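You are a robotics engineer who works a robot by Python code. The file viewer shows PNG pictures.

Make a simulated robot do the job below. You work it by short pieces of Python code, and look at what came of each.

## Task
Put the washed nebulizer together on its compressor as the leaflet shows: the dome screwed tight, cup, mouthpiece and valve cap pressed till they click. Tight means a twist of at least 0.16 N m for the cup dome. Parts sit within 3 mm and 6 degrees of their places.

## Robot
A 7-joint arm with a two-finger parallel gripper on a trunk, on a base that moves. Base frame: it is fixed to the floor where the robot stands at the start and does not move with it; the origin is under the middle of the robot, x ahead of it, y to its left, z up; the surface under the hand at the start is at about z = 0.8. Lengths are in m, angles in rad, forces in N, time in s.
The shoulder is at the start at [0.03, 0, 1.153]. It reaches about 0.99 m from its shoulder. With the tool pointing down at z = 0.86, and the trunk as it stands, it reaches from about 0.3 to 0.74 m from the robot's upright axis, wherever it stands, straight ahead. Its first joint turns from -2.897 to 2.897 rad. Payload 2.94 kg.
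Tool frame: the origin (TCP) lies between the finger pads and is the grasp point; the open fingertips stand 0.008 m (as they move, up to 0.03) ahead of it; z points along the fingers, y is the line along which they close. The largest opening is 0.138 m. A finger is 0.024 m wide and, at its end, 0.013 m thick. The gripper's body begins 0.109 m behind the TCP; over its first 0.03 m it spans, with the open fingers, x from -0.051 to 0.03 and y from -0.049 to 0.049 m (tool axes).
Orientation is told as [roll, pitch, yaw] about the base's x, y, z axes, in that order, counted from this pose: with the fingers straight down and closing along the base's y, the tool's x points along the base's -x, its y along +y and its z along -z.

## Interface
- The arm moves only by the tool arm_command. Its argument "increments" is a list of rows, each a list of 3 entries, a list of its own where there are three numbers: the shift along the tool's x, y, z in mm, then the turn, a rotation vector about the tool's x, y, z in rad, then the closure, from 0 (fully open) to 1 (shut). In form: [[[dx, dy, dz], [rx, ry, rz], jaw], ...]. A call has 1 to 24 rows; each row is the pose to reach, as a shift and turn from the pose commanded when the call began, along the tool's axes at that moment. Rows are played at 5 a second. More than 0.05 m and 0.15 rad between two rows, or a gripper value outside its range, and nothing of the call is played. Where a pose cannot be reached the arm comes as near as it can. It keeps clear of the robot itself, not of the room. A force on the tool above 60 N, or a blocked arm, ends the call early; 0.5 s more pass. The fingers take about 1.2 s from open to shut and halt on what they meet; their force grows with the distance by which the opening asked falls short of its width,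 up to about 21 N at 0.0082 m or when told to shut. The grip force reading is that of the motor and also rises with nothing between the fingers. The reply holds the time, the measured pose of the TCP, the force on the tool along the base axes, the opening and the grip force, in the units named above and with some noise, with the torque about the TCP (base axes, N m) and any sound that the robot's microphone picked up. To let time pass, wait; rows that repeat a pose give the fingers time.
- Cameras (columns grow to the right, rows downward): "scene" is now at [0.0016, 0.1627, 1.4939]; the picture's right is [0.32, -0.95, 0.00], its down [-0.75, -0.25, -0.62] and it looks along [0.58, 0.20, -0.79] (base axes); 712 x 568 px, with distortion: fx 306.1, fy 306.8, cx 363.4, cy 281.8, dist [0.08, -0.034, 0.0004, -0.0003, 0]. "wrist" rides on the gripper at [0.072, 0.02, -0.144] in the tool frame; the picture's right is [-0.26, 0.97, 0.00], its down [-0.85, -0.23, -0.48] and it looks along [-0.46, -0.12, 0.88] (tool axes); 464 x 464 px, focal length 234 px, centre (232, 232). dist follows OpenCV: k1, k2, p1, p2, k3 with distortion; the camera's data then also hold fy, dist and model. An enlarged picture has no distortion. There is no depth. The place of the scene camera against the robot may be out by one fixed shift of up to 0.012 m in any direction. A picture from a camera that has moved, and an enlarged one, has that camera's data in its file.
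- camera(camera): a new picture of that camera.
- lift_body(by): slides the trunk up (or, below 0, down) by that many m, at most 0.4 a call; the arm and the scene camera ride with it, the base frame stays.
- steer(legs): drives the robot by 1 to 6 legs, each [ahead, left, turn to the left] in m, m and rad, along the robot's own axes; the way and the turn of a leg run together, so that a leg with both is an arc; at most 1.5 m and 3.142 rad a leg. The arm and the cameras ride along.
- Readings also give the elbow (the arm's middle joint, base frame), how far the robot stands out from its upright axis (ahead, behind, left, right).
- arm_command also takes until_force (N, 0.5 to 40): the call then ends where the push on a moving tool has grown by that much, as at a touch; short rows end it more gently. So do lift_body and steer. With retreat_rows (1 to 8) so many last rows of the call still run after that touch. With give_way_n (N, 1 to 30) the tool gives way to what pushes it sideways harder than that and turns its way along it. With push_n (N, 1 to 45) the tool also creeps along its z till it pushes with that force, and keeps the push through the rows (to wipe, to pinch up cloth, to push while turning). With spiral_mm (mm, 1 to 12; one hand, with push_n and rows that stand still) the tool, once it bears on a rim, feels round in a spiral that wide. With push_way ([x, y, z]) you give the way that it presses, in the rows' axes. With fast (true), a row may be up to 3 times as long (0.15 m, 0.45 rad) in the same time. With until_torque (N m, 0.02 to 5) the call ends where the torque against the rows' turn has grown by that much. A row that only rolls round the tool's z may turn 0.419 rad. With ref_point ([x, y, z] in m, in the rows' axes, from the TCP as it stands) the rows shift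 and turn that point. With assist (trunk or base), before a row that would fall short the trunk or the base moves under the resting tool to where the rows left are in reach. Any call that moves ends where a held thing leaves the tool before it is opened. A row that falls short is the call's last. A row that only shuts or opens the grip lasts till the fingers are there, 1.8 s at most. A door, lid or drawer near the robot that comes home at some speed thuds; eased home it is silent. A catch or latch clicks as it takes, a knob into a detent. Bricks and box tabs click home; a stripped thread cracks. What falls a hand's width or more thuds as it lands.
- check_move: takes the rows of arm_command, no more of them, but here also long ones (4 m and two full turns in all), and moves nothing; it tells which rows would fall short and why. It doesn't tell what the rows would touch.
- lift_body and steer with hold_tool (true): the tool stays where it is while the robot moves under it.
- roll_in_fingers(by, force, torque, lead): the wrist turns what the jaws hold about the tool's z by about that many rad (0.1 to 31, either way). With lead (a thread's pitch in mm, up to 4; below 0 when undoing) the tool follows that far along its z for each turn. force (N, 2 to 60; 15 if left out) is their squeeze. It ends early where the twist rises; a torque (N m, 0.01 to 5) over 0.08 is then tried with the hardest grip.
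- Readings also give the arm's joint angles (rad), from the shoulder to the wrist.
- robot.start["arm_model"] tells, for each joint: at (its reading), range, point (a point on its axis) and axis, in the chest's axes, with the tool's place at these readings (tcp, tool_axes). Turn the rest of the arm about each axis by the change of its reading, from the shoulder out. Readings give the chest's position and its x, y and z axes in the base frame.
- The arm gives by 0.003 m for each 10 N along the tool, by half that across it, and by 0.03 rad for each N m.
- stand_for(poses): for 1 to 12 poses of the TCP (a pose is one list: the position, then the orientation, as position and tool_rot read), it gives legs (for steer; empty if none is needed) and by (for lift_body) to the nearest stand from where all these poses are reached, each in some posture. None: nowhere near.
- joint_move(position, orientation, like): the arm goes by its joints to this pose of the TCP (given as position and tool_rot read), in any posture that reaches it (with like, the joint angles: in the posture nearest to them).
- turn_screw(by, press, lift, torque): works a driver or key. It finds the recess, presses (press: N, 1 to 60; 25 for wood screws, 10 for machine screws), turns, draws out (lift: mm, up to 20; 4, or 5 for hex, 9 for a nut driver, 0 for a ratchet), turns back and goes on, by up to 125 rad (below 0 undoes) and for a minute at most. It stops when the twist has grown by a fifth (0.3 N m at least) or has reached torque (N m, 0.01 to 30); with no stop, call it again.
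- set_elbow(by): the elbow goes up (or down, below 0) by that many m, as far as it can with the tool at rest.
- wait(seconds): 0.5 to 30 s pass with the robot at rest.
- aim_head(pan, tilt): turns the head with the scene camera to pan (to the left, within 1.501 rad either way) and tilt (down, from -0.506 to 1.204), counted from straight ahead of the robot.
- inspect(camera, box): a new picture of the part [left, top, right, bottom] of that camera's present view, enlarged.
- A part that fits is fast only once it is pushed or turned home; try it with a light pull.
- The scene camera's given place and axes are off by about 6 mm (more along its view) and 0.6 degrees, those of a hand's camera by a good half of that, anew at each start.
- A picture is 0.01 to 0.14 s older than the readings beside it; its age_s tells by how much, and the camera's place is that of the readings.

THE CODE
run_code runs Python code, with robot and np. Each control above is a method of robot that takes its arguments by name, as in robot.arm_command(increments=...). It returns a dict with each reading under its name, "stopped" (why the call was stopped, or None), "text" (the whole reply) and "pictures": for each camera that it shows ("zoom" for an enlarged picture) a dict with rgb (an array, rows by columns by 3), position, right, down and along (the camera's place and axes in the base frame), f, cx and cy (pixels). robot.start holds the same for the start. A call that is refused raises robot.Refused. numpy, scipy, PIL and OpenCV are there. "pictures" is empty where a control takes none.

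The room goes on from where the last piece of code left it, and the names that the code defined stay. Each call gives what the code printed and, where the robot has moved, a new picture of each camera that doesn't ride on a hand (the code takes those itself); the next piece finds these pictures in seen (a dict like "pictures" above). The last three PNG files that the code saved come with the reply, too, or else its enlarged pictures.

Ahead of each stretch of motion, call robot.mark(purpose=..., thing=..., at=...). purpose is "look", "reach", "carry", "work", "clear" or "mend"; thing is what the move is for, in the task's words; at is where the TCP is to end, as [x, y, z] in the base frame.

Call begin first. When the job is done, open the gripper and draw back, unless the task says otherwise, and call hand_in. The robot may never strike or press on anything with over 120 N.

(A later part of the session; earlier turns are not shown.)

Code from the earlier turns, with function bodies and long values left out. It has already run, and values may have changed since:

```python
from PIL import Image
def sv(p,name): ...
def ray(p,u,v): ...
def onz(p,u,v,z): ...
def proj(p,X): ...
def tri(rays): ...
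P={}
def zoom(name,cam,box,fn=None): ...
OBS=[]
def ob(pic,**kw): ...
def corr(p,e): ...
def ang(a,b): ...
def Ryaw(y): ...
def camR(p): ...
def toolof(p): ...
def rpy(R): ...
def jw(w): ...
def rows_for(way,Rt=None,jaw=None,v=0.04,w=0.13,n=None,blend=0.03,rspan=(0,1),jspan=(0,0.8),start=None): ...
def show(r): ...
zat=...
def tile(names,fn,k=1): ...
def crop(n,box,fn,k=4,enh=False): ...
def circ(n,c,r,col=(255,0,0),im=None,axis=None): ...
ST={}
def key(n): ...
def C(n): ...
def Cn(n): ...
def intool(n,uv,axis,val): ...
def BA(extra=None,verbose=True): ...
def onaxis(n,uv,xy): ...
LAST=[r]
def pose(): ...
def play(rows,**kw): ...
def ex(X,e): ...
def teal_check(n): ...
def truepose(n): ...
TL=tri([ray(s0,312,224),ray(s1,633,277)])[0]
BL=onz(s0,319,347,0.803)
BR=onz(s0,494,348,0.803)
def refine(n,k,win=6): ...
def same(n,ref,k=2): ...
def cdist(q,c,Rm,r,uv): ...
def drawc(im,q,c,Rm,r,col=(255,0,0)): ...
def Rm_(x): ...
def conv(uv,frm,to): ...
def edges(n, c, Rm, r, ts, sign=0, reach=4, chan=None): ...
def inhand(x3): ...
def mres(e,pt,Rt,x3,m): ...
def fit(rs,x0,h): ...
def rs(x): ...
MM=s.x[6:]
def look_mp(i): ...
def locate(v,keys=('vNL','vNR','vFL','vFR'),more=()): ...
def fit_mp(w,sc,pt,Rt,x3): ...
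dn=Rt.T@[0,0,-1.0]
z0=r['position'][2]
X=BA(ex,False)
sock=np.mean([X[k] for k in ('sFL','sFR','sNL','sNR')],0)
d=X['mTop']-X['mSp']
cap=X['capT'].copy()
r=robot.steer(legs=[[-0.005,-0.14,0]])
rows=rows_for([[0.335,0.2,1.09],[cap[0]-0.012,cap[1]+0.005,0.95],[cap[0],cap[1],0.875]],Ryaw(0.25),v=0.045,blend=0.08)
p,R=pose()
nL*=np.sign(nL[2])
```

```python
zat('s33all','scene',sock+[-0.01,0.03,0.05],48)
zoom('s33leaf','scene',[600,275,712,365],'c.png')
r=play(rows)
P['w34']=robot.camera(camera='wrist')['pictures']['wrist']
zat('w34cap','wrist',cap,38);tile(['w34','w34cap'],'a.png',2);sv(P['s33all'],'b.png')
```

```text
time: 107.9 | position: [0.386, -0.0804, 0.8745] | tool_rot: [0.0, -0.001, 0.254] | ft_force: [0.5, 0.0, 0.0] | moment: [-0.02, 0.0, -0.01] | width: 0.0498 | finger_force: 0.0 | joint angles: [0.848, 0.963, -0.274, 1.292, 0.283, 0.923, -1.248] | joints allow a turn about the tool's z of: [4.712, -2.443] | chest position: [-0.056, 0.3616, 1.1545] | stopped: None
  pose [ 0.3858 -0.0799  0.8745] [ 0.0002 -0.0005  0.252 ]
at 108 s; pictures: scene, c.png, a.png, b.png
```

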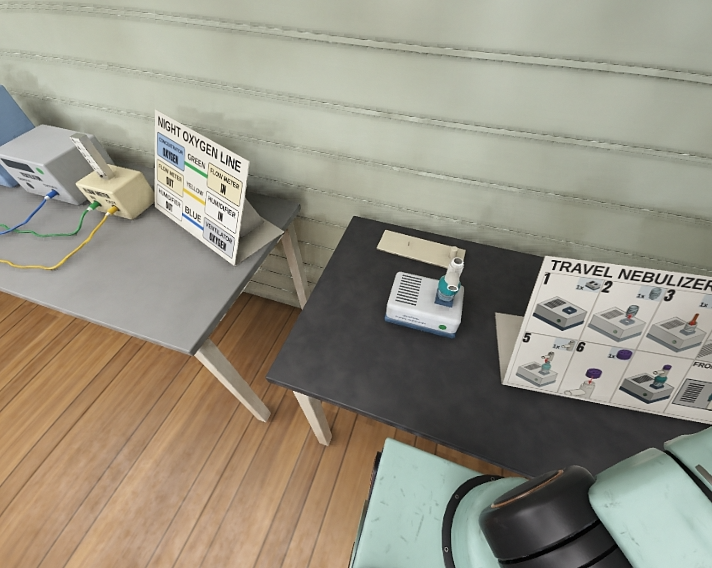

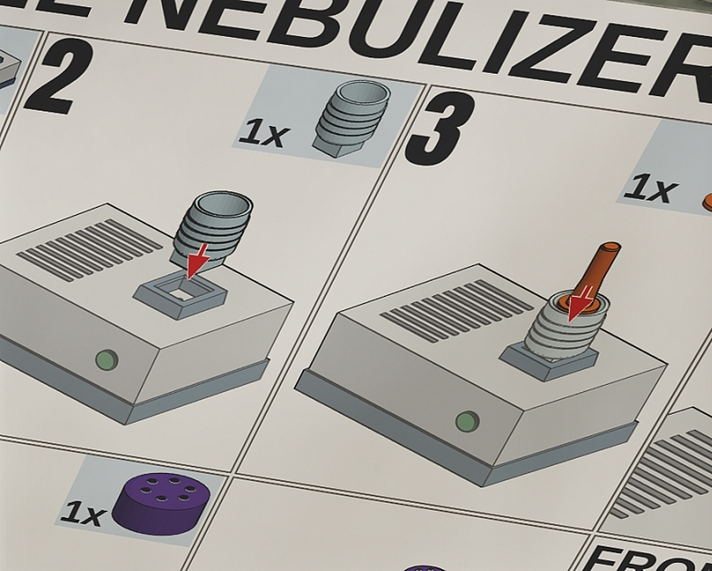

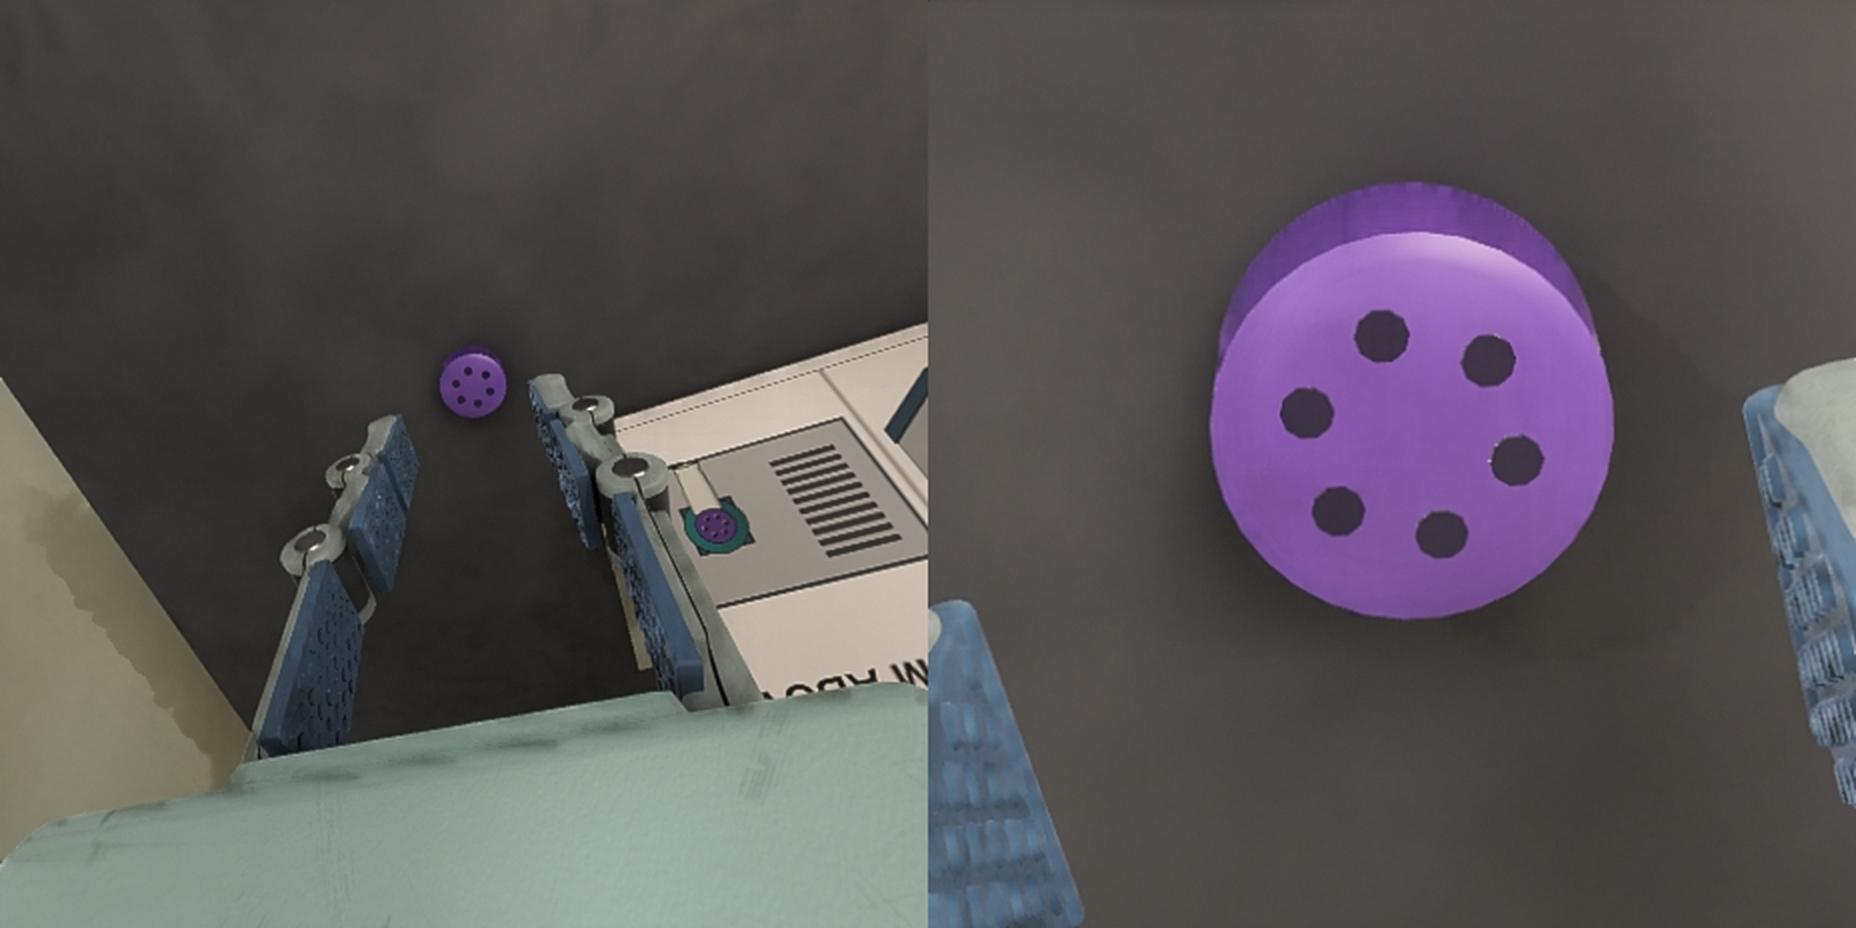

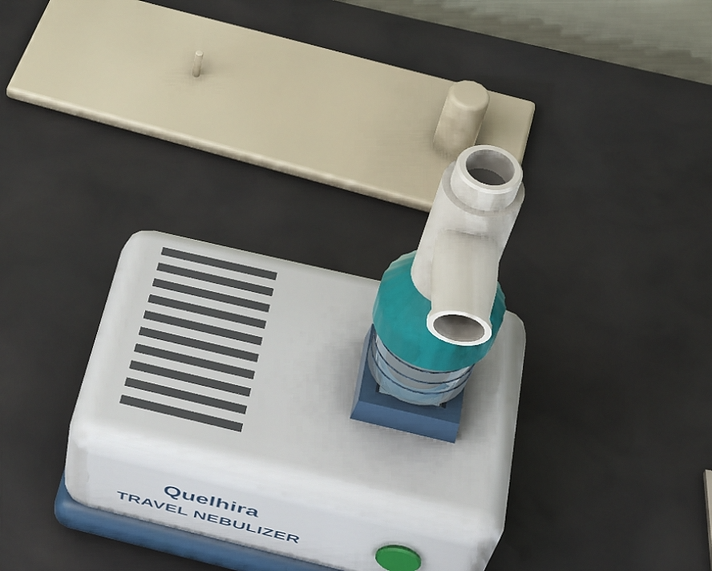

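```python
H={'w34cap':np.array([(454,335),(561,360),(589,460),(514,534),(410,511),(379,412)])/2,
's0cap':np.array([(354,207),(398,229.5),(409,272),(376,291),(331.5,268),(321,226)]),
'w0cap':np.array([(217,219),(242.5,218.5),(258,239.5),(248.5,260.5),(223.5,261),(208,240.5)])}
OBS[:]=[o for o in OBS if o[1]!='capT' and not (o[0]=='w1sock' and o[1]=='sNL') and o[1]!='n9T']
ref=None
for n,h in H.items():
    Q_=np.array([onz(C(n),*uv,0.812) for uv in h]);c=Q_.mean(0);an=np.arctan2(*(Q_-c)[:,1::-1].T);print(n,c,np.linalg.norm(Q_-c,axis=1).mean(),np.degrees(an)%60)
    if ref is None: ref=an
    for uv,a in zip(h,an): ob(n,**{'h%d'%np.argmax(np.cos(ref-a)):uv})
ob('s33all',mTop=(490,167),mSp=(459,328),**{k:refine('s33all',k,4)[1] for k in ('vNL','vNR','vFL','vFR')})
X=BA(ex,False);sock=np.mean([X[k] for k in ('sFL','sFR','sNL','sNR')],0)
Hs=np.array([X['h%d'%i] for i in range(6)]);cap=Hs.mean(0);RH=np.linalg.norm(Hs-cap,axis=1).mean()
pt,Rt=truepose('w34cap');print(cap,RH,pt,Rt.T@(cap-pt),sock,X['mTop'],ST['w34'],ST['s33'])
rc=np.linalg.norm(onz(C('w34cap'),141,213,cap[2])-onz(C('w34cap'),343,213,cap[2]))/2;print('radius',rc)
for h in (0.010,0.012,0.013,0.014,0.016): print(h,np.linalg.norm((onz(C('w34cap'),243,91,cap[2]-h)-cap)[:2]),np.linalg.norm((onz(C('s0cap'),300,340,cap[2]-h)-cap)[:2]))
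print('board',X['cfL'][2],X['nozB'][2],X['tc'])
```

```text
w34cap [ 0.3831 -0.0773  0.812 ] 0.008218723797581894 [15.7157 15.5863 15.7101 15.7513 15.7517 15.5301]
s0cap [ 0.3845 -0.0784  0.812 ] 0.008057933242572432 [15.5892 16.0562 15.2018 15.767  15.8692 15.6455]
w0cap [ 0.3852 -0.0785  0.812 ] 0.008142589801215629 [16.1923 15.8731 15.7813 16.0513 15.8044 16.0647]
rms 0.46862645849118356 {'s': array([-0.0045,  0.0035, -0.0046, -0.0037,  0.0006, -0.0013]), 'w': array([-0.0034,  0.0001,  0.0002, -0.0025,  0.0045,  0.0034])}
big ('w0tc', 'tc', array([ 29., 273.])) [-1.2268  2.9134]
[ 0.3828 -0.0774  0.8146] 0.008100637856501645 [ 0.3863 -0.0794  0.8746] [0.0028 0.0028 0.06  ] [0.3771 0.5605 0.8914] [0.3775 0.5606 1.0159] [ 0.      0.0006  0.0002 -0.0002  0.     -0.    ] [-0.0001 -0.      0.      0.0001 -0.0001 -0.    ]
radius 0.015074692578942651
0.01 0.01646019819369591 0.01773598975060843
0.012 0.01594695908450377 0.016478152903072328
0.013 0.01569042581357466 0.015850266333463148
0.014 0.015433953889709627 0.01522318118950198
0.016 0.01492120673592753 0.013971846682805355
board 0.8105857769945304 0.8128847364003016 [ 0.2521 -0.3263  0.8014]
at 108 s; pictures: none, as the robot has not moved
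```

```python
p,R=pose();q=Rt.T@(cap-pt);g=p+R@(q+[0.0003,0,0]);g[2]=0.8318
r=play(rows_for([[g[0],g[1],0.855],g],v=0.016))
def holes(n):
    im=P[n]['rgb'].astype(float);pur=(im[...,2]>im[...,1]*1.3)&(im[...,2]>100)
    from scipy import ndimage as ni
    fl=ni.binary_fill_holes(pur)&~pur;lab,k=ni.label(ni.binary_opening(fl,iterations=2));out=[]
    for i in range(1,k+1):
        v,u=np.nonzero(lab==i)
        if len(u)>30: out.append((u.mean()+.5,v.mean()+.5))
    return np.array(out)
def cap_in_tool(n,RH_):
    h=holes(n);assert len(h)==6,h
    rr=[]
    for z in (0.0,0.03):
        Q_=np.array([intool(n,uv,2,z) for uv in h]);rr.append(np.linalg.norm(Q_-Q_.mean(0),axis=1).mean())
    z=0.03*(RH_-rr[0])/(rr[1]-rr[0]);Q_=np.array([intool(n,uv,2,z) for uv in h]);c=Q_.mean(0)
    print(n,c,np.linalg.norm(Q_-c,axis=1)*1000);return c
zat('w35cap','wrist',cap,42,'a.png')
c34=cap_in_tool('w34cap',0.00805);c35=cap_in_tool('w35cap',0.00805)
if np.hypot(*c35[:2])<0.003:
    r=play([[[float(c35[0]*1000),float(c35[1]*1000),0],[0,0,0],1.0]])
    zat('w36cap','wrist',cap,42);tile(['w35cap','w36cap'],'a.png',2);c36=cap_in_tool('w36cap',0.00805)
```

```text
time: 109.3 | position: [0.3824, -0.0759, 0.8309] | tool_rot: [-0.002, -0.003, 0.254] | ft_force: [0.0, -0.3, 0.2] | moment: [0.02, -0.02, 0.01] | width: 0.0498 | finger_force: 0.1 | joint angles: [0.86, 1.028, -0.253, 1.306, 0.291, 0.843, -1.258] | joints allow a turn about the tool's z of: [4.712, -2.443] | chest position: [-0.056, 0.3616, 1.1545] | stopped: None
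  pose [ 0.3827 -0.0763  0.8311] [-0.0022 -0.0021  0.2531]
Traceback (most recent call last):
  File "code58", line 19, in <module>
    c34=cap_in_tool('w34cap',0.00805);c35=cap_in_tool('w35cap',0.00805)
  File "code58", line 12, in cap_in_tool
    h=holes(n);assert len(h)==6,h
                      ^^^^^^^^^
AssertionError: [[268.9261 123.0391]
 [227.0228 168.4373]
 [280.3718 180.5214]
 [189.5178 206.7628]
 [294.5246 230.6148]
 [205.2878 255.6673]
 [257.0096 267.3917]]
at 109 s; pictures: scene, a.png
```

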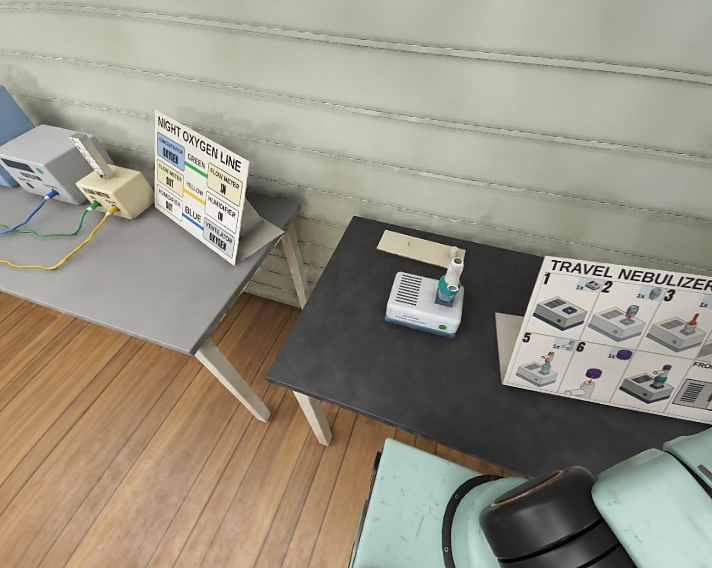

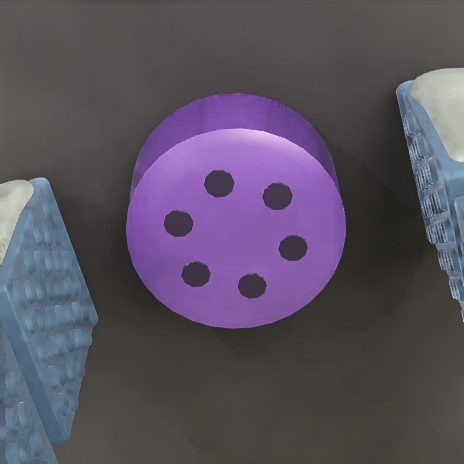

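```python
def holes(n):
    im=P[n]['rgb'].astype(float);pur=(im[...,2]>im[...,1]*1.3)&(im[...,2]>100)&(im[...,0]>im[...,1])
    from scipy import ndimage as ni
    fl=ni.binary_fill_holes(pur)&~pur;lab,k=ni.label(ni.binary_opening(fl,iterations=2));out=[]
    for i in range(1,k+1):
        v,u=np.nonzero(lab==i)
        if len(u)>30 and im[v,u,2].mean()<100: out.append((u.mean()+.5,v.mean()+.5))
    return np.array(out)
c34=cap_in_tool('w34cap',0.00805);c35=cap_in_tool('w35cap',0.00805)
if np.hypot(*c35[:2])<0.003:
    r=play([[[float(c35[0]*1000),float(c35[1]*1000),0],[0,0,0],1.0]])
    zat('w36cap','wrist',cap,42);tile(['w35cap','w36cap'],'a.png',2);c36=cap_in_tool('w36cap',0.00805)
```

```text
w34cap [0.003  0.0028 0.0591] [8.0352 8.0636 8.0625 8.0546 8.0272 8.057 ]
w35cap [ 0.     -0.0005  0.0161] [8.0521 8.0531 8.0559 8.0549 8.0473 8.0367]
time: 110.0 | position: [0.3813, -0.0773, 0.8314] | tool_rot: [-0.002, -0.003, 0.254] | ft_force: [0.2, 0.9, 0.1] | moment: [0.0, 0.0, -0.01] | width: 0.03 | finger_force: 20.7 | joint angles: [0.86, 1.03, -0.253, 1.302, 0.291, 0.845, -1.258] | joints allow a turn about the tool's z of: [4.712, -2.443] | chest position: [-0.056, 0.3616, 1.1545] | stopped: None
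  pose [ 0.3826 -0.0776  0.8312] [-0.0014 -0.002   0.2529]
Traceback (most recent call last):
  File "code59", line 12, in <module>
    zat('w36cap','wrist',cap,42);tile(['w35cap','w36cap'],'a.png',2);c36=cap_in_tool('w36cap',0.00805)
                                                                         ~~~~~~~~~~~^^^^^^^^^^^^^^^^^^
  File "code58", line 12, in cap_in_tool
    h=holes(n);assert len(h)==6,h
                      ^^^^^^^^^
AssertionError: [[210.9796 187.7327]
 [269.6747 200.6076]
 [170.0808 227.929 ]
 [244.162  290.5   ]]
at 110 s; pictures: scene, a.png
```

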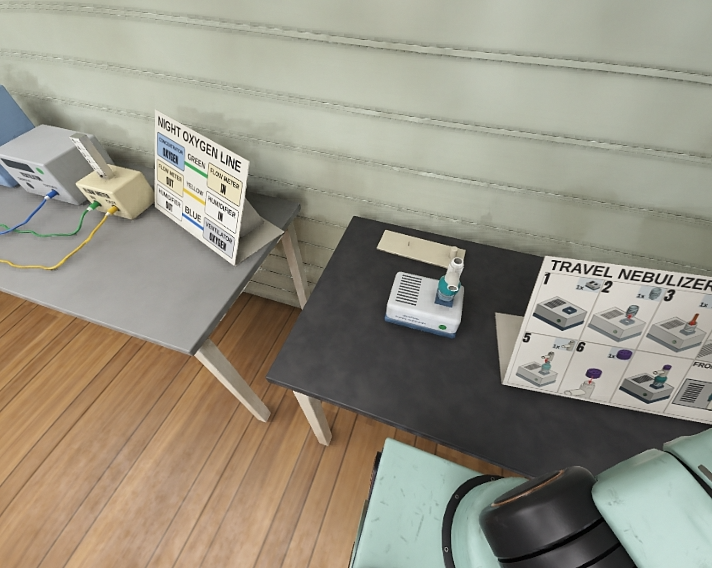

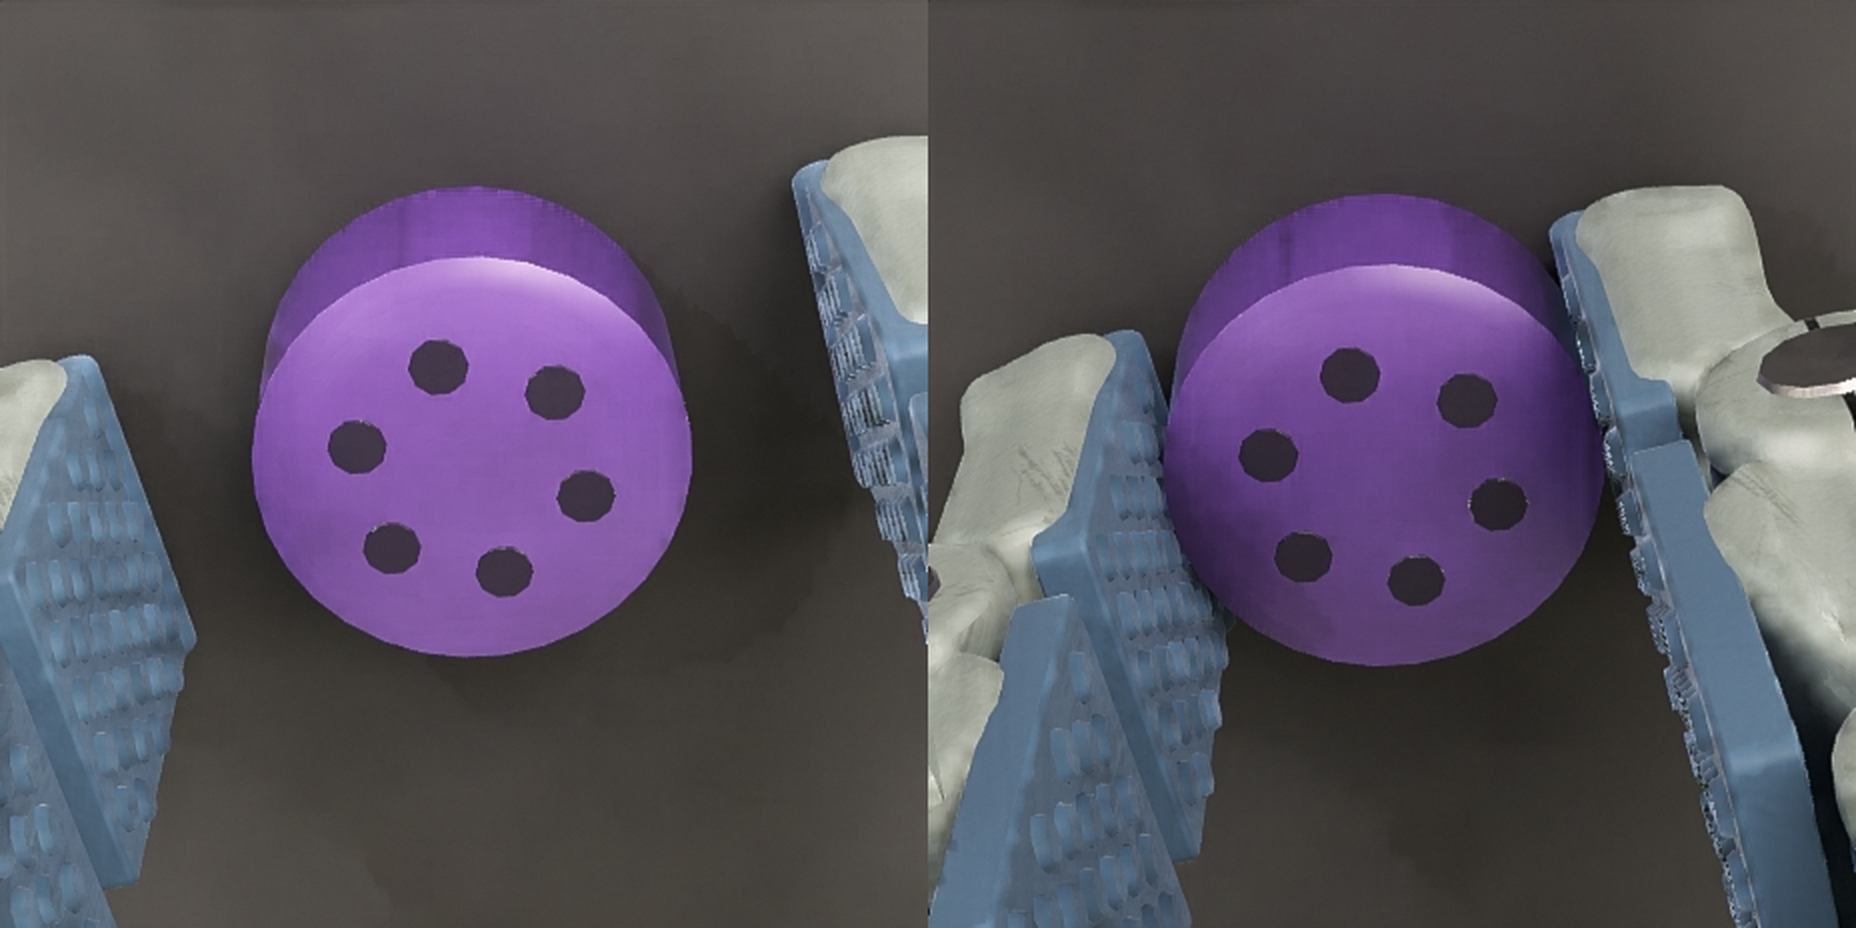

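```python
mt=X['mTop'].copy();p,R=pose()
rows=rows_for([[p[0]-0.012,p[1],0.96],[0.325,0.2,1.11],[0.335,0.43,1.13],[mt[0],mt[1],1.125],[mt[0],mt[1],1.057]],Ryaw(0.73),v=0.045,blend=0.07,rspan=(0.15,0.85))
chk=robot.check_move(increments=rows);print(len(rows),chk['text'])
cl=[round(float(min((p+R@(np.array(x[0])/1000+o)-BL)@nL for o in ([-0.025,0.03,0.03],[-0.025,-0.03,0.03],[-0.07,0,-0.109]))),3) for x in rows if (p+R@np.array(x[0])/1000)[1]<0.5];print(cl)
if 'every row' in chk['text'] and min(cl[2:])>0.03:
    robot.mark(purpose='carry',thing='valve cap',at=[mt[0],mt[1],1.038])
    r=play(rows)
    zat('w37cap','wrist',mt+[0,0,0.012],48);zat('w37vent','wrist',(X['vNL']+X['vFR'])/2,50);tile(['w37cap','w37vent'],'a.png',2)
    zat('s37cap','scene',mt+[0,0,0.005],25,'b.png')
```

```text
21 every row is in reach
[0.024, 0.041, 0.066, 0.086, 0.096, 0.101, 0.106, 0.111, 0.115, 0.118, 0.116, 0.107, 0.095, 0.083, 0.07, 0.053, 0.032]
time: 114.6 | position: [0.3806, 0.5623, 1.0561] | tool_rot: [0.002, 0.0, 0.73] | ft_force: [0.0, 0.0, 0.6] | moment: [0.01, -0.03, 0.04] | width: 0.03 | finger_force: 21.3 | joint angles: [-0.105, 0.298, 0.182, 1.843, -0.061, 1.007, -0.232] | joints allow a turn about the tool's z of: [3.491, -3.665] | chest position: [-0.056, 0.3616, 1.1543] | stopped: None
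  pose [0.3803 0.562  1.0563] [0.0017 0.0002 0.7299]
at 115 s; pictures: scene, a.png, b.png
```

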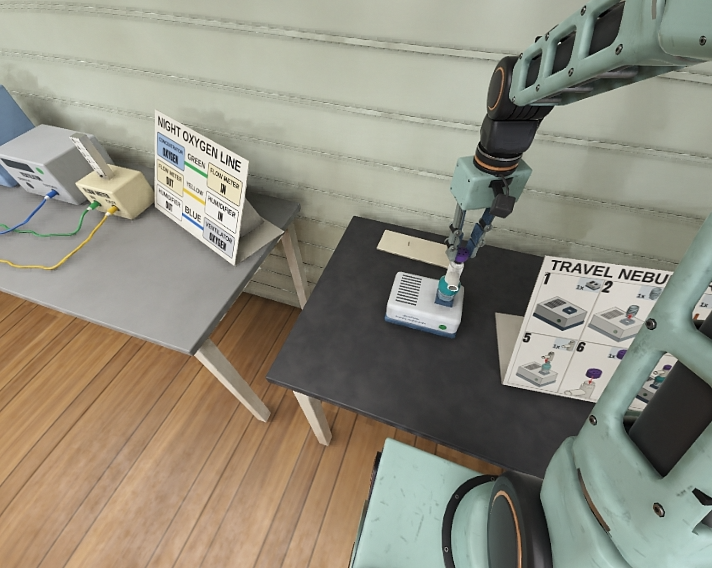

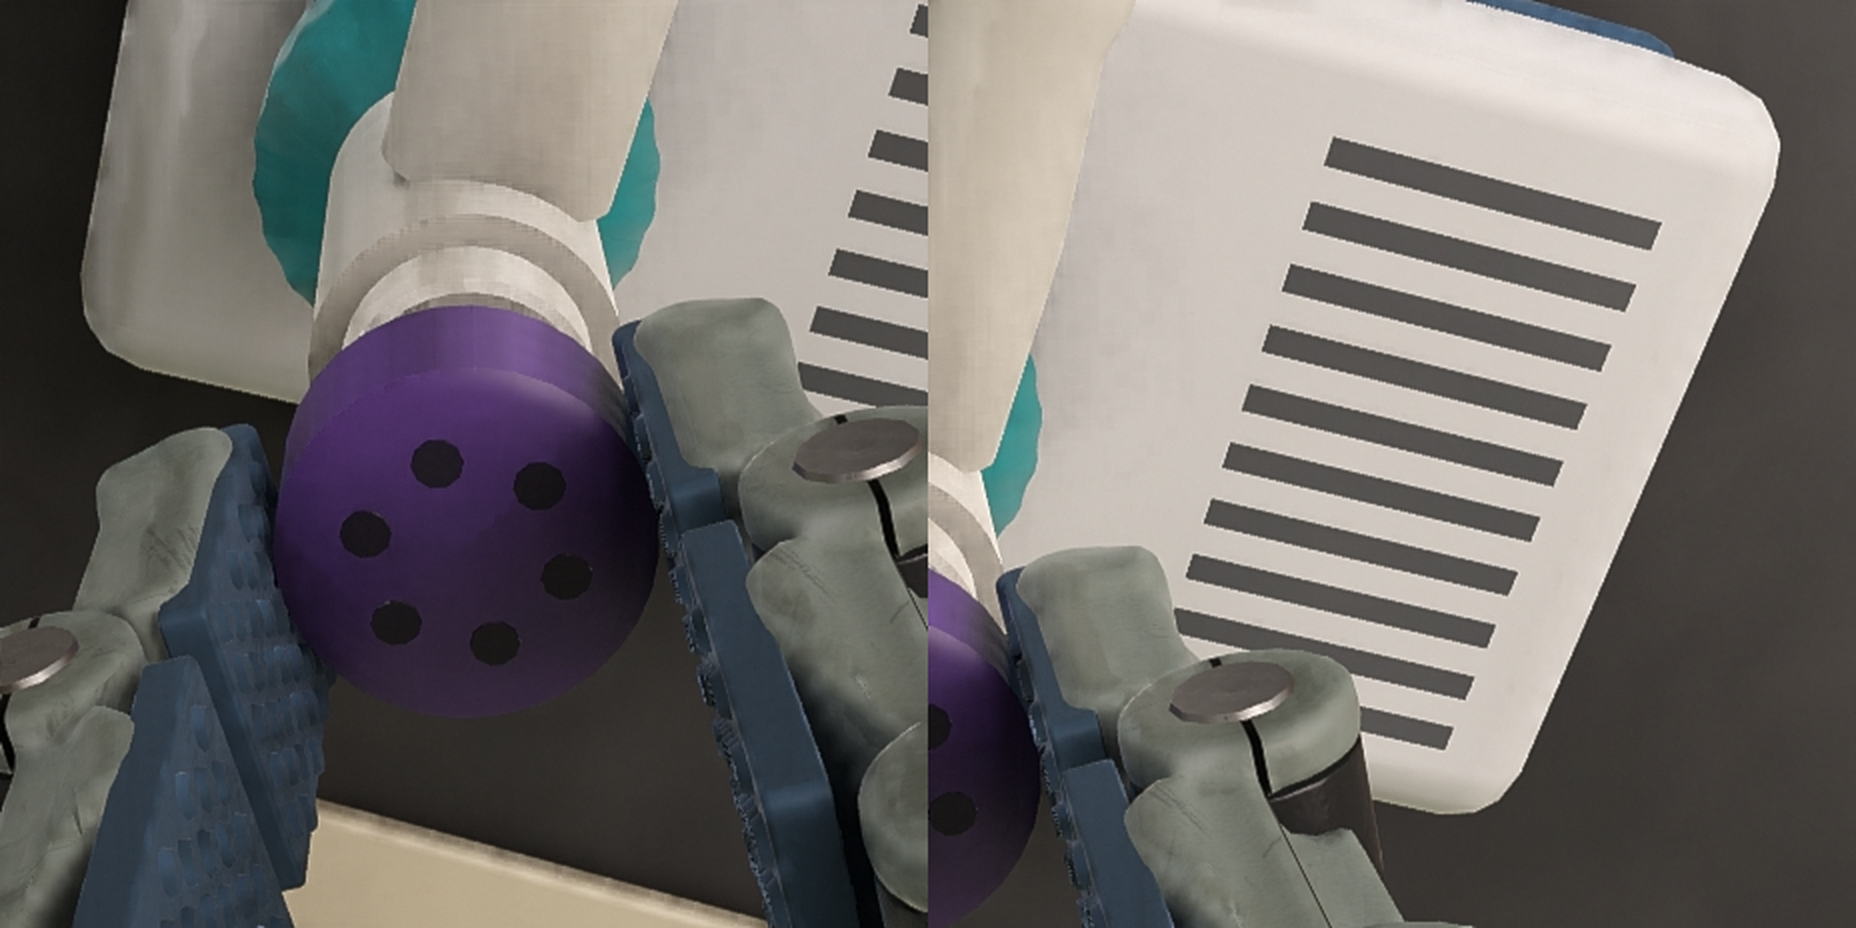

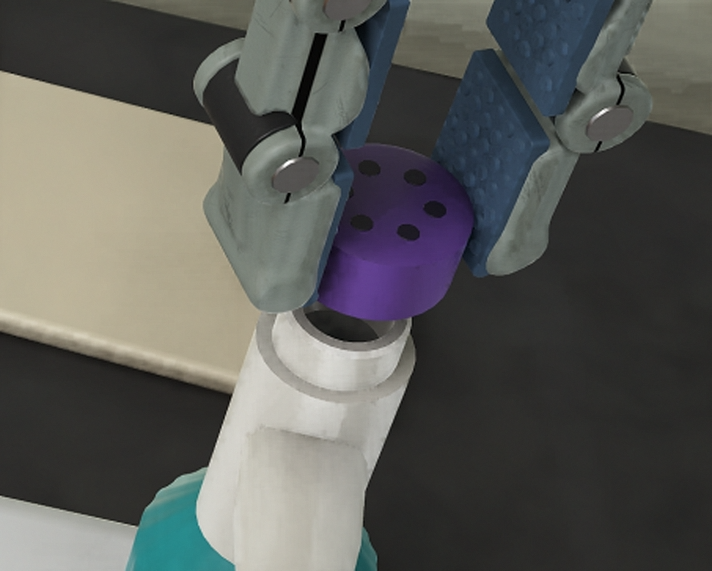

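```python
pt,Rt=locate('w37vent',keys=('vNL','vNR','vFL'))
hw=np.array([(436.5,463.5),(539.5,486),(567,576.5),(495,643),(396,622.5),(365.5,533.5)])/2
Q_=np.array([intool('w37cap',uv,2,0.0161) for uv in hw]);ct=Q_.mean(0);print(ct,np.linalg.norm(Q_-ct,axis=1)*1000)
cw=pt+Rt@ct;print('tcp',pt,rpy(Rt),'cap top',cw,'target',mt)
hs=[(368.5,168),(408,232),(415,177.5),(361.5,222.5)]
print('scene',np.mean([onz(C('s37cap'),*uv,cw[2]) for uv in hs],0),tri([ray(C('s37cap'),*np.mean(hs,0)),(C('w37cap')['position'],(cw-C('w37cap')['position'])/np.linalg.norm(cw-C('w37cap')['position']))]))
I=np.eye(3);shc=mt-[0,0,MM[5]]
ew=edges('w37cap',shc,I,MM[1],np.linspace(2.6,4.7,10),1,5);es=edges('s37cap',shc,I,MM[1],np.linspace(2.0,4.3,10),1,6)
s=fit(lambda x:np.r_[cdist(C('w37cap'),x,I,MM[1],ew),cdist(C('s37cap'),x,I,MM[1],es),(x[2]-shc[2])/0.0005],shc,[1e-4]*3);print('shoulder',s.x,np.round(s.fun,1));shf=s.x
W_=(Rt@(Q_-ct).T).T;print('holes',np.degrees(np.arctan2(W_[:,1],W_[:,0]))%60)
for n,fn in (('w37cap','a.png'),('s37cap','b.png')):
    im=P[n]['rgb'].copy();q=C(n);drawc(im,q,shf,I,MM[1]);drawc(im,q,cw,I,0.015,(255,255,0));drawc(im,q,cw-[0,0,0.015],I,0.015,(255,255,0))
    Image.fromarray(im).resize((im.shape[1]*3//2,im.shape[0]*3//2),Image.BICUBIC).save(fn)
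```

```text
locate [-0.0001 -0.0004 -0.0008  0.0001  0.0004 -0.0004] [ 0.5 -0.3 -0.9  0.2  0.4  0.1 -0.1 -0.4 -0.9  0.1  0.4 -0.4]
[ 0.0002 -0.0001  0.0161] [8.0756 8.068  8.1103 8.0565 8.0812 8.084 ]
tcp [0.3794 0.5613 1.057 ] [0.0015 0.0006 0.7304] cap top [0.3793 0.5612 1.0409] target [0.3775 0.5606 1.0159]
scene [0.3808 0.5608 1.0409] (array([0.3784, 0.5606, 1.0432]), [np.float64(2.8710014589953443e-05), np.float64(2.8710014590058546e-05)])
shoulder [0.377  0.5607 1.0065] [-0.2  0.  -0.1  0.2  0.5  0.5 -2.6 -0.5 -2.1 -0.9 -1.7 -0.8 -0.3  0.1
  0.5  0.7  0.5 -0.9  0.6  0.7 -0.3]
holes [43.5786 43.0481 43.3716 43.3594 43.1845 43.2297]
at 115 s; pictures: a.png, b.png
```

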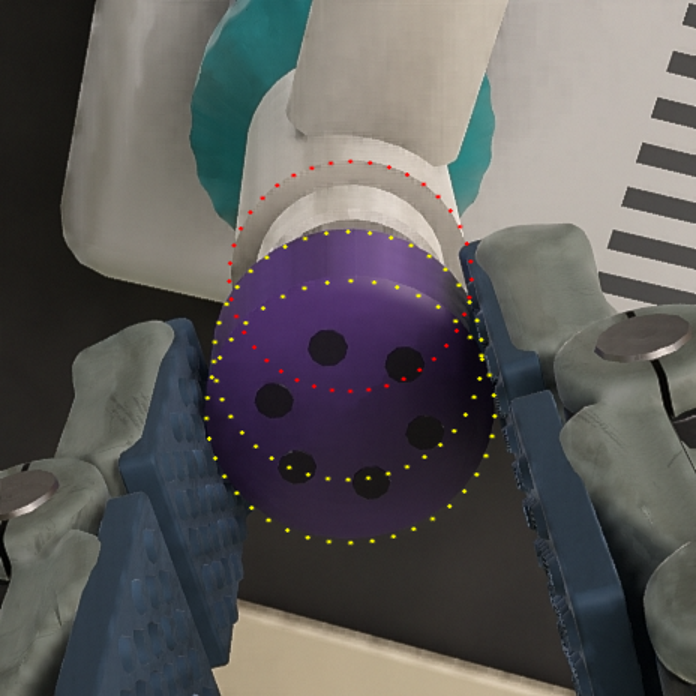

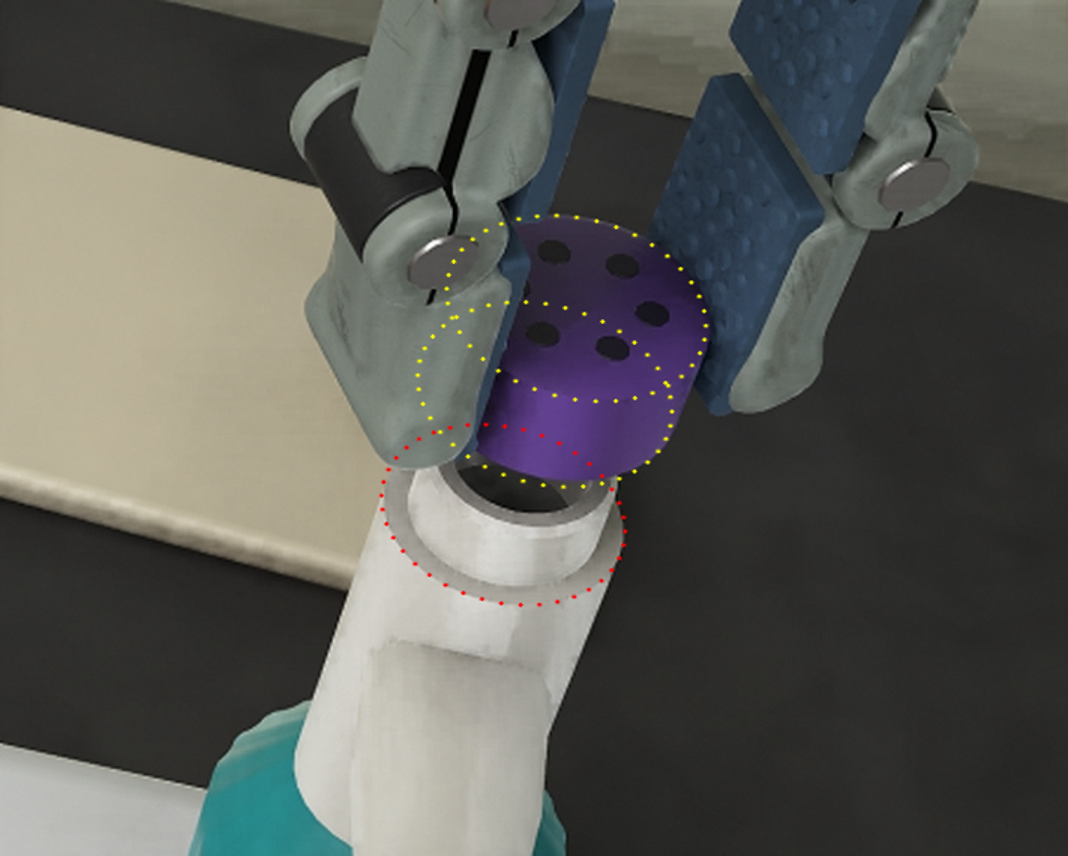

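```python
ct=np.mean([intool('w37cap',uv,2,0.0143) for uv in hw],0);print(ct,pt+Rt@ct)
ax=np.array([0.3772,0.5606]);dl=ax-(pt+Rt@ct)[:2]
r=play([[(Rt.T@[*dl,-0.004]*1000).tolist(),[0,0,0],1.0],[(Rt.T@[*dl,-0.008]*1000).tolist(),[0,0,0],1.0]])
def look_cap(i):
    w,sc,v=f'w{i}cap',f's{i}cap',f'w{i}vent'
    zat(w,'wrist',mt+[0,0,0.006],48);zat(v,'wrist',(X['vNL']+X['vFR'])/2,50);zat(sc,'scene',mt+[0,0,0.002],25)
    pt,Rt=locate(v,keys=('vNL','vNR','vFL'));pt,Rt=locate(v,keys=('vNL','vNR','vFL'));cw=pt+Rt@ct;print('cap top',cw,'off',cw[:2]-ax,rpy(Rt))
    for n,fn in ((w,'a.png'),(sc,'b.png')):
        im=P[n]['rgb'].copy();q=C(n);drawc(im,q,shf,I,MM[1]);drawc(im,q,cw,I,0.015,(255,255,0));drawc(im,q,cw-[0,0,0.016],I,0.015,(255,255,0))
        Image.fromarray(im).resize((im.shape[1]*3//2,im.shape[0]*3//2),Image.BICUBIC).save(fn)
    return pt,Rt,cw
pt,Rt,cw=look_cap(38)
```

```text
[0.001  0.0001 0.0143] [0.3786 0.5607 1.0427]
time: 115.3 | position: [0.3787, 0.56, 1.0496] | tool_rot: [0.002, 0.002, 0.73] | ft_force: [0.1, -0.1, -0.3] | moment: [-0.02, 0.0, 0.04] | width: 0.03 | finger_force: 20.6 | joint angles: [-0.106, 0.304, 0.182, 1.859, -0.063, 0.986, -0.23] | joints allow a turn about the tool's z of: [3.491, -3.665] | chest position: [-0.0559, 0.3617, 1.1543] | stopped: None
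  pose [0.3791 0.5606 1.0495] [0.0021 0.0018 0.7292]
locate [-0.0006 -0.001  -0.0011  0.0002  0.0005 -0.0011] [-0.  -0.4 -1.1  0.   1.3  0.3 -0.6 -1.1 -1.2  0.2  0.5 -1.1]
locate [-0.0006 -0.001  -0.0011  0.0002  0.0005 -0.0011] [-0.  -0.4 -1.1  0.   1.3  0.3 -0.6 -1.1 -1.2  0.2  0.5 -1.1]
cap top [0.3777 0.5596 1.0356] off [ 0.0005 -0.001 ] [0.0022 0.0018 0.7295]
at 115 s; pictures: scene, a.png, b.png
```

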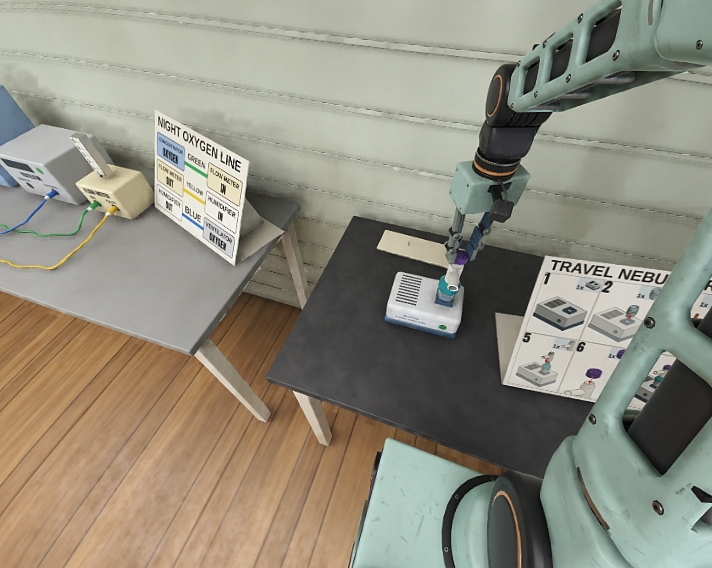

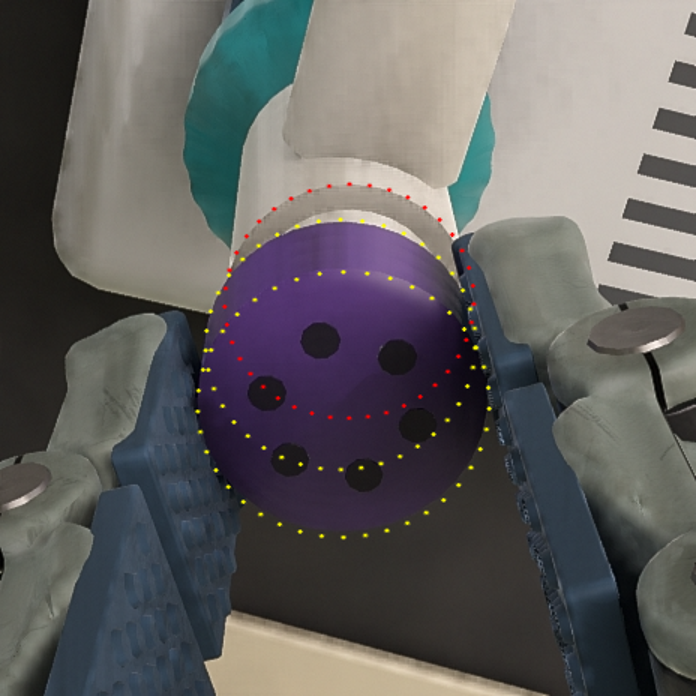

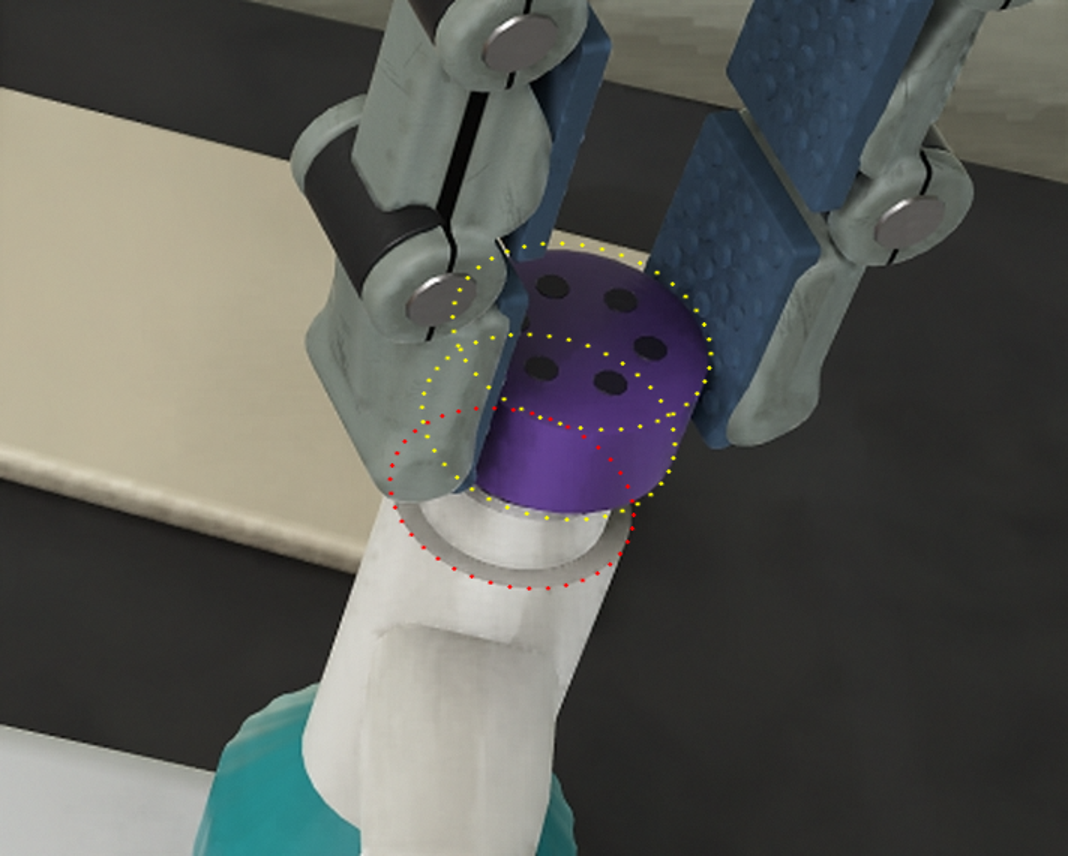

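```python
cs=onz(C('s38cap'),387.3,223,1.0350);print('scene',cs,cs[:2]-ax)
ew=edges('w38cap',shf,I,MM[1],np.linspace(2.6,4.7,14),1,5)
s=fit(lambda x:cdist(C('w38cap'),np.r_[x,shf[2]],I,MM[1],ew),shf[:2],[1e-4]*2);print('shoulder by wrist',s.x,np.round(s.fun,1),'off',cw[:2]-s.x)
off=((cs[:2]-ax)+(cw[:2]-s.x))/2;print(off)
rows=[[(Rt.T@[*(-off),-d/1000]*1000).tolist(),[0,0,0],1.0] for d in np.arange(1.5,16.6,1.5)]
r=play(rows,until_force=4)
pt,Rt,cw=look_cap(39)
```

```text
scene [0.3783 0.5596 1.035 ] [ 0.0011 -0.001 ]
shoulder by wrist [0.3772 0.5608] [ 1.7 -0.6 -0.5 -0.4 -0.3  0.1  0.5  0.2  0.1  0.2  0.1 -0.  -0.1 -0.4] off [ 0.0004 -0.0012]
[ 0.0008 -0.0011]
time: 118.2 | position: [0.3787, 0.5594, 1.0367] | tool_rot: [0.002, 0.0, 0.73] | ft_force: [0.6, 0.4, 0.3] | moment: [-0.02, 0.01, -0.03] | width: 0.03 | finger_force: 20.8 | joint angles: [-0.108, 0.319, 0.18, 1.876, -0.068, 0.953, -0.225] | joints allow a turn about the tool's z of: [4.189, -3.665] | chest position: [-0.0561, 0.3616, 1.1543] | stopped in row 11: the force on the tool changed by as much as was asked; the commanded pose now lies on the row's line, as far along as the tool got | stopped: stopped in row 11: the force on the tool changed by as much as was asked; the commanded pose now lies on the row's line, as far along as the tool got
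  pose [0.3784 0.5604 1.0367] [0.0015 0.0002 0.7297]
locate [-0.0004 -0.0006 -0.0004  0.0002  0.0002 -0.0006] [ 0.2 -0.4 -0.7  0.3  0.4 -0.  -0.5 -0.7 -0.4  0.2  0.2 -0.6]
locate [-0.0004 -0.0006 -0.0004  0.0002  0.0002 -0.0006] [ 0.2 -0.4 -0.7  0.3  0.4 -0.  -0.5 -0.7 -0.4  0.2  0.2 -0.6]
cap top [0.3769 0.5602 1.0225] off [-0.0003 -0.0004] [0.001  0.0006 0.73  ]
at 118 s; pictures: scene, a.png, b.png
```

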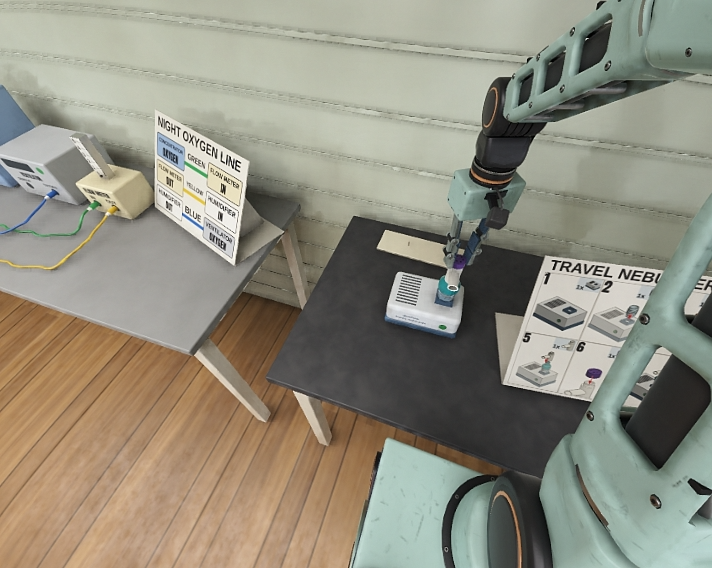

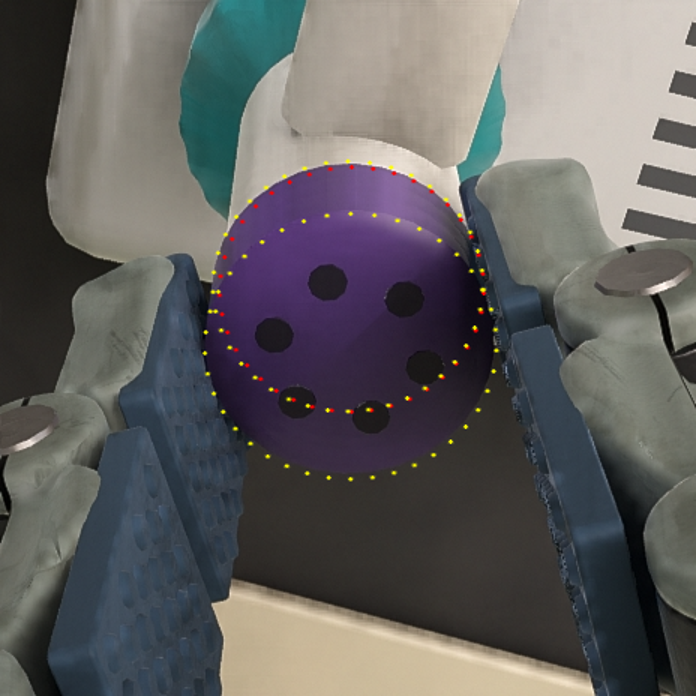

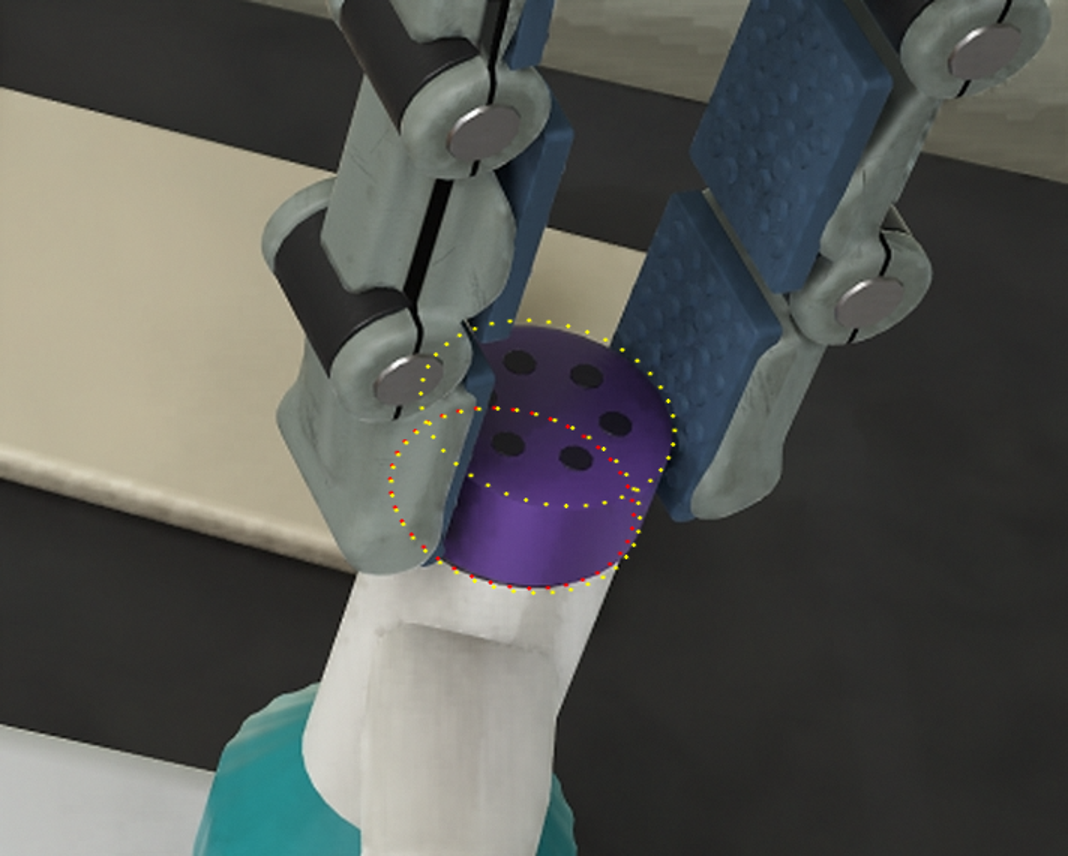

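```python
robot.mark(purpose='work',thing='valve cap',at=[pt[0],pt[1],1.036])
r=play([[[0,0,float(d)],[0,0,0],1.0] for d in (1.5,3,4.5,6)],until_force=18)
pt,Rt,cw=look_cap(40)
```

```text
time: 119.2 | position: [0.3777, 0.5614, 1.0349] | tool_rot: [0.0, -0.002, 0.73] | ft_force: [-0.1, -0.7, 10.7] | moment: [-0.03, 0.02, -0.01] | width: 0.03 | finger_force: 21.1 | joint angles: [-0.112, 0.323, 0.18, 1.876, -0.07, 0.946, -0.222] | joints allow a turn about the tool's z of: [4.189, -3.665] | chest position: [-0.0561, 0.3601, 1.1533] | heard: snap | stopped: None
  pose [0.3782 0.5612 1.035 ] [ 0.0001 -0.0026  0.7288]
locate [ 0.0004 -0.0006 -0.0011  0.0002  0.0008 -0.0009] [ 0.5 -0.6 -1.2  0.4  0.9  0.   0.4 -0.7 -1.2  0.2  0.8 -0.9]
locate [ 0.0004 -0.0006 -0.0011  0.0002  0.0008 -0.0009] [ 0.5 -0.6 -1.2  0.4  0.9  0.   0.4 -0.7 -1.2  0.2  0.8 -0.9]
cap top [0.3767 0.5605 1.0215] off [-0.0005 -0.0001] [ 0.0006 -0.0032  0.7288]
at 119 s; pictures: scene, a.png, b.png
```

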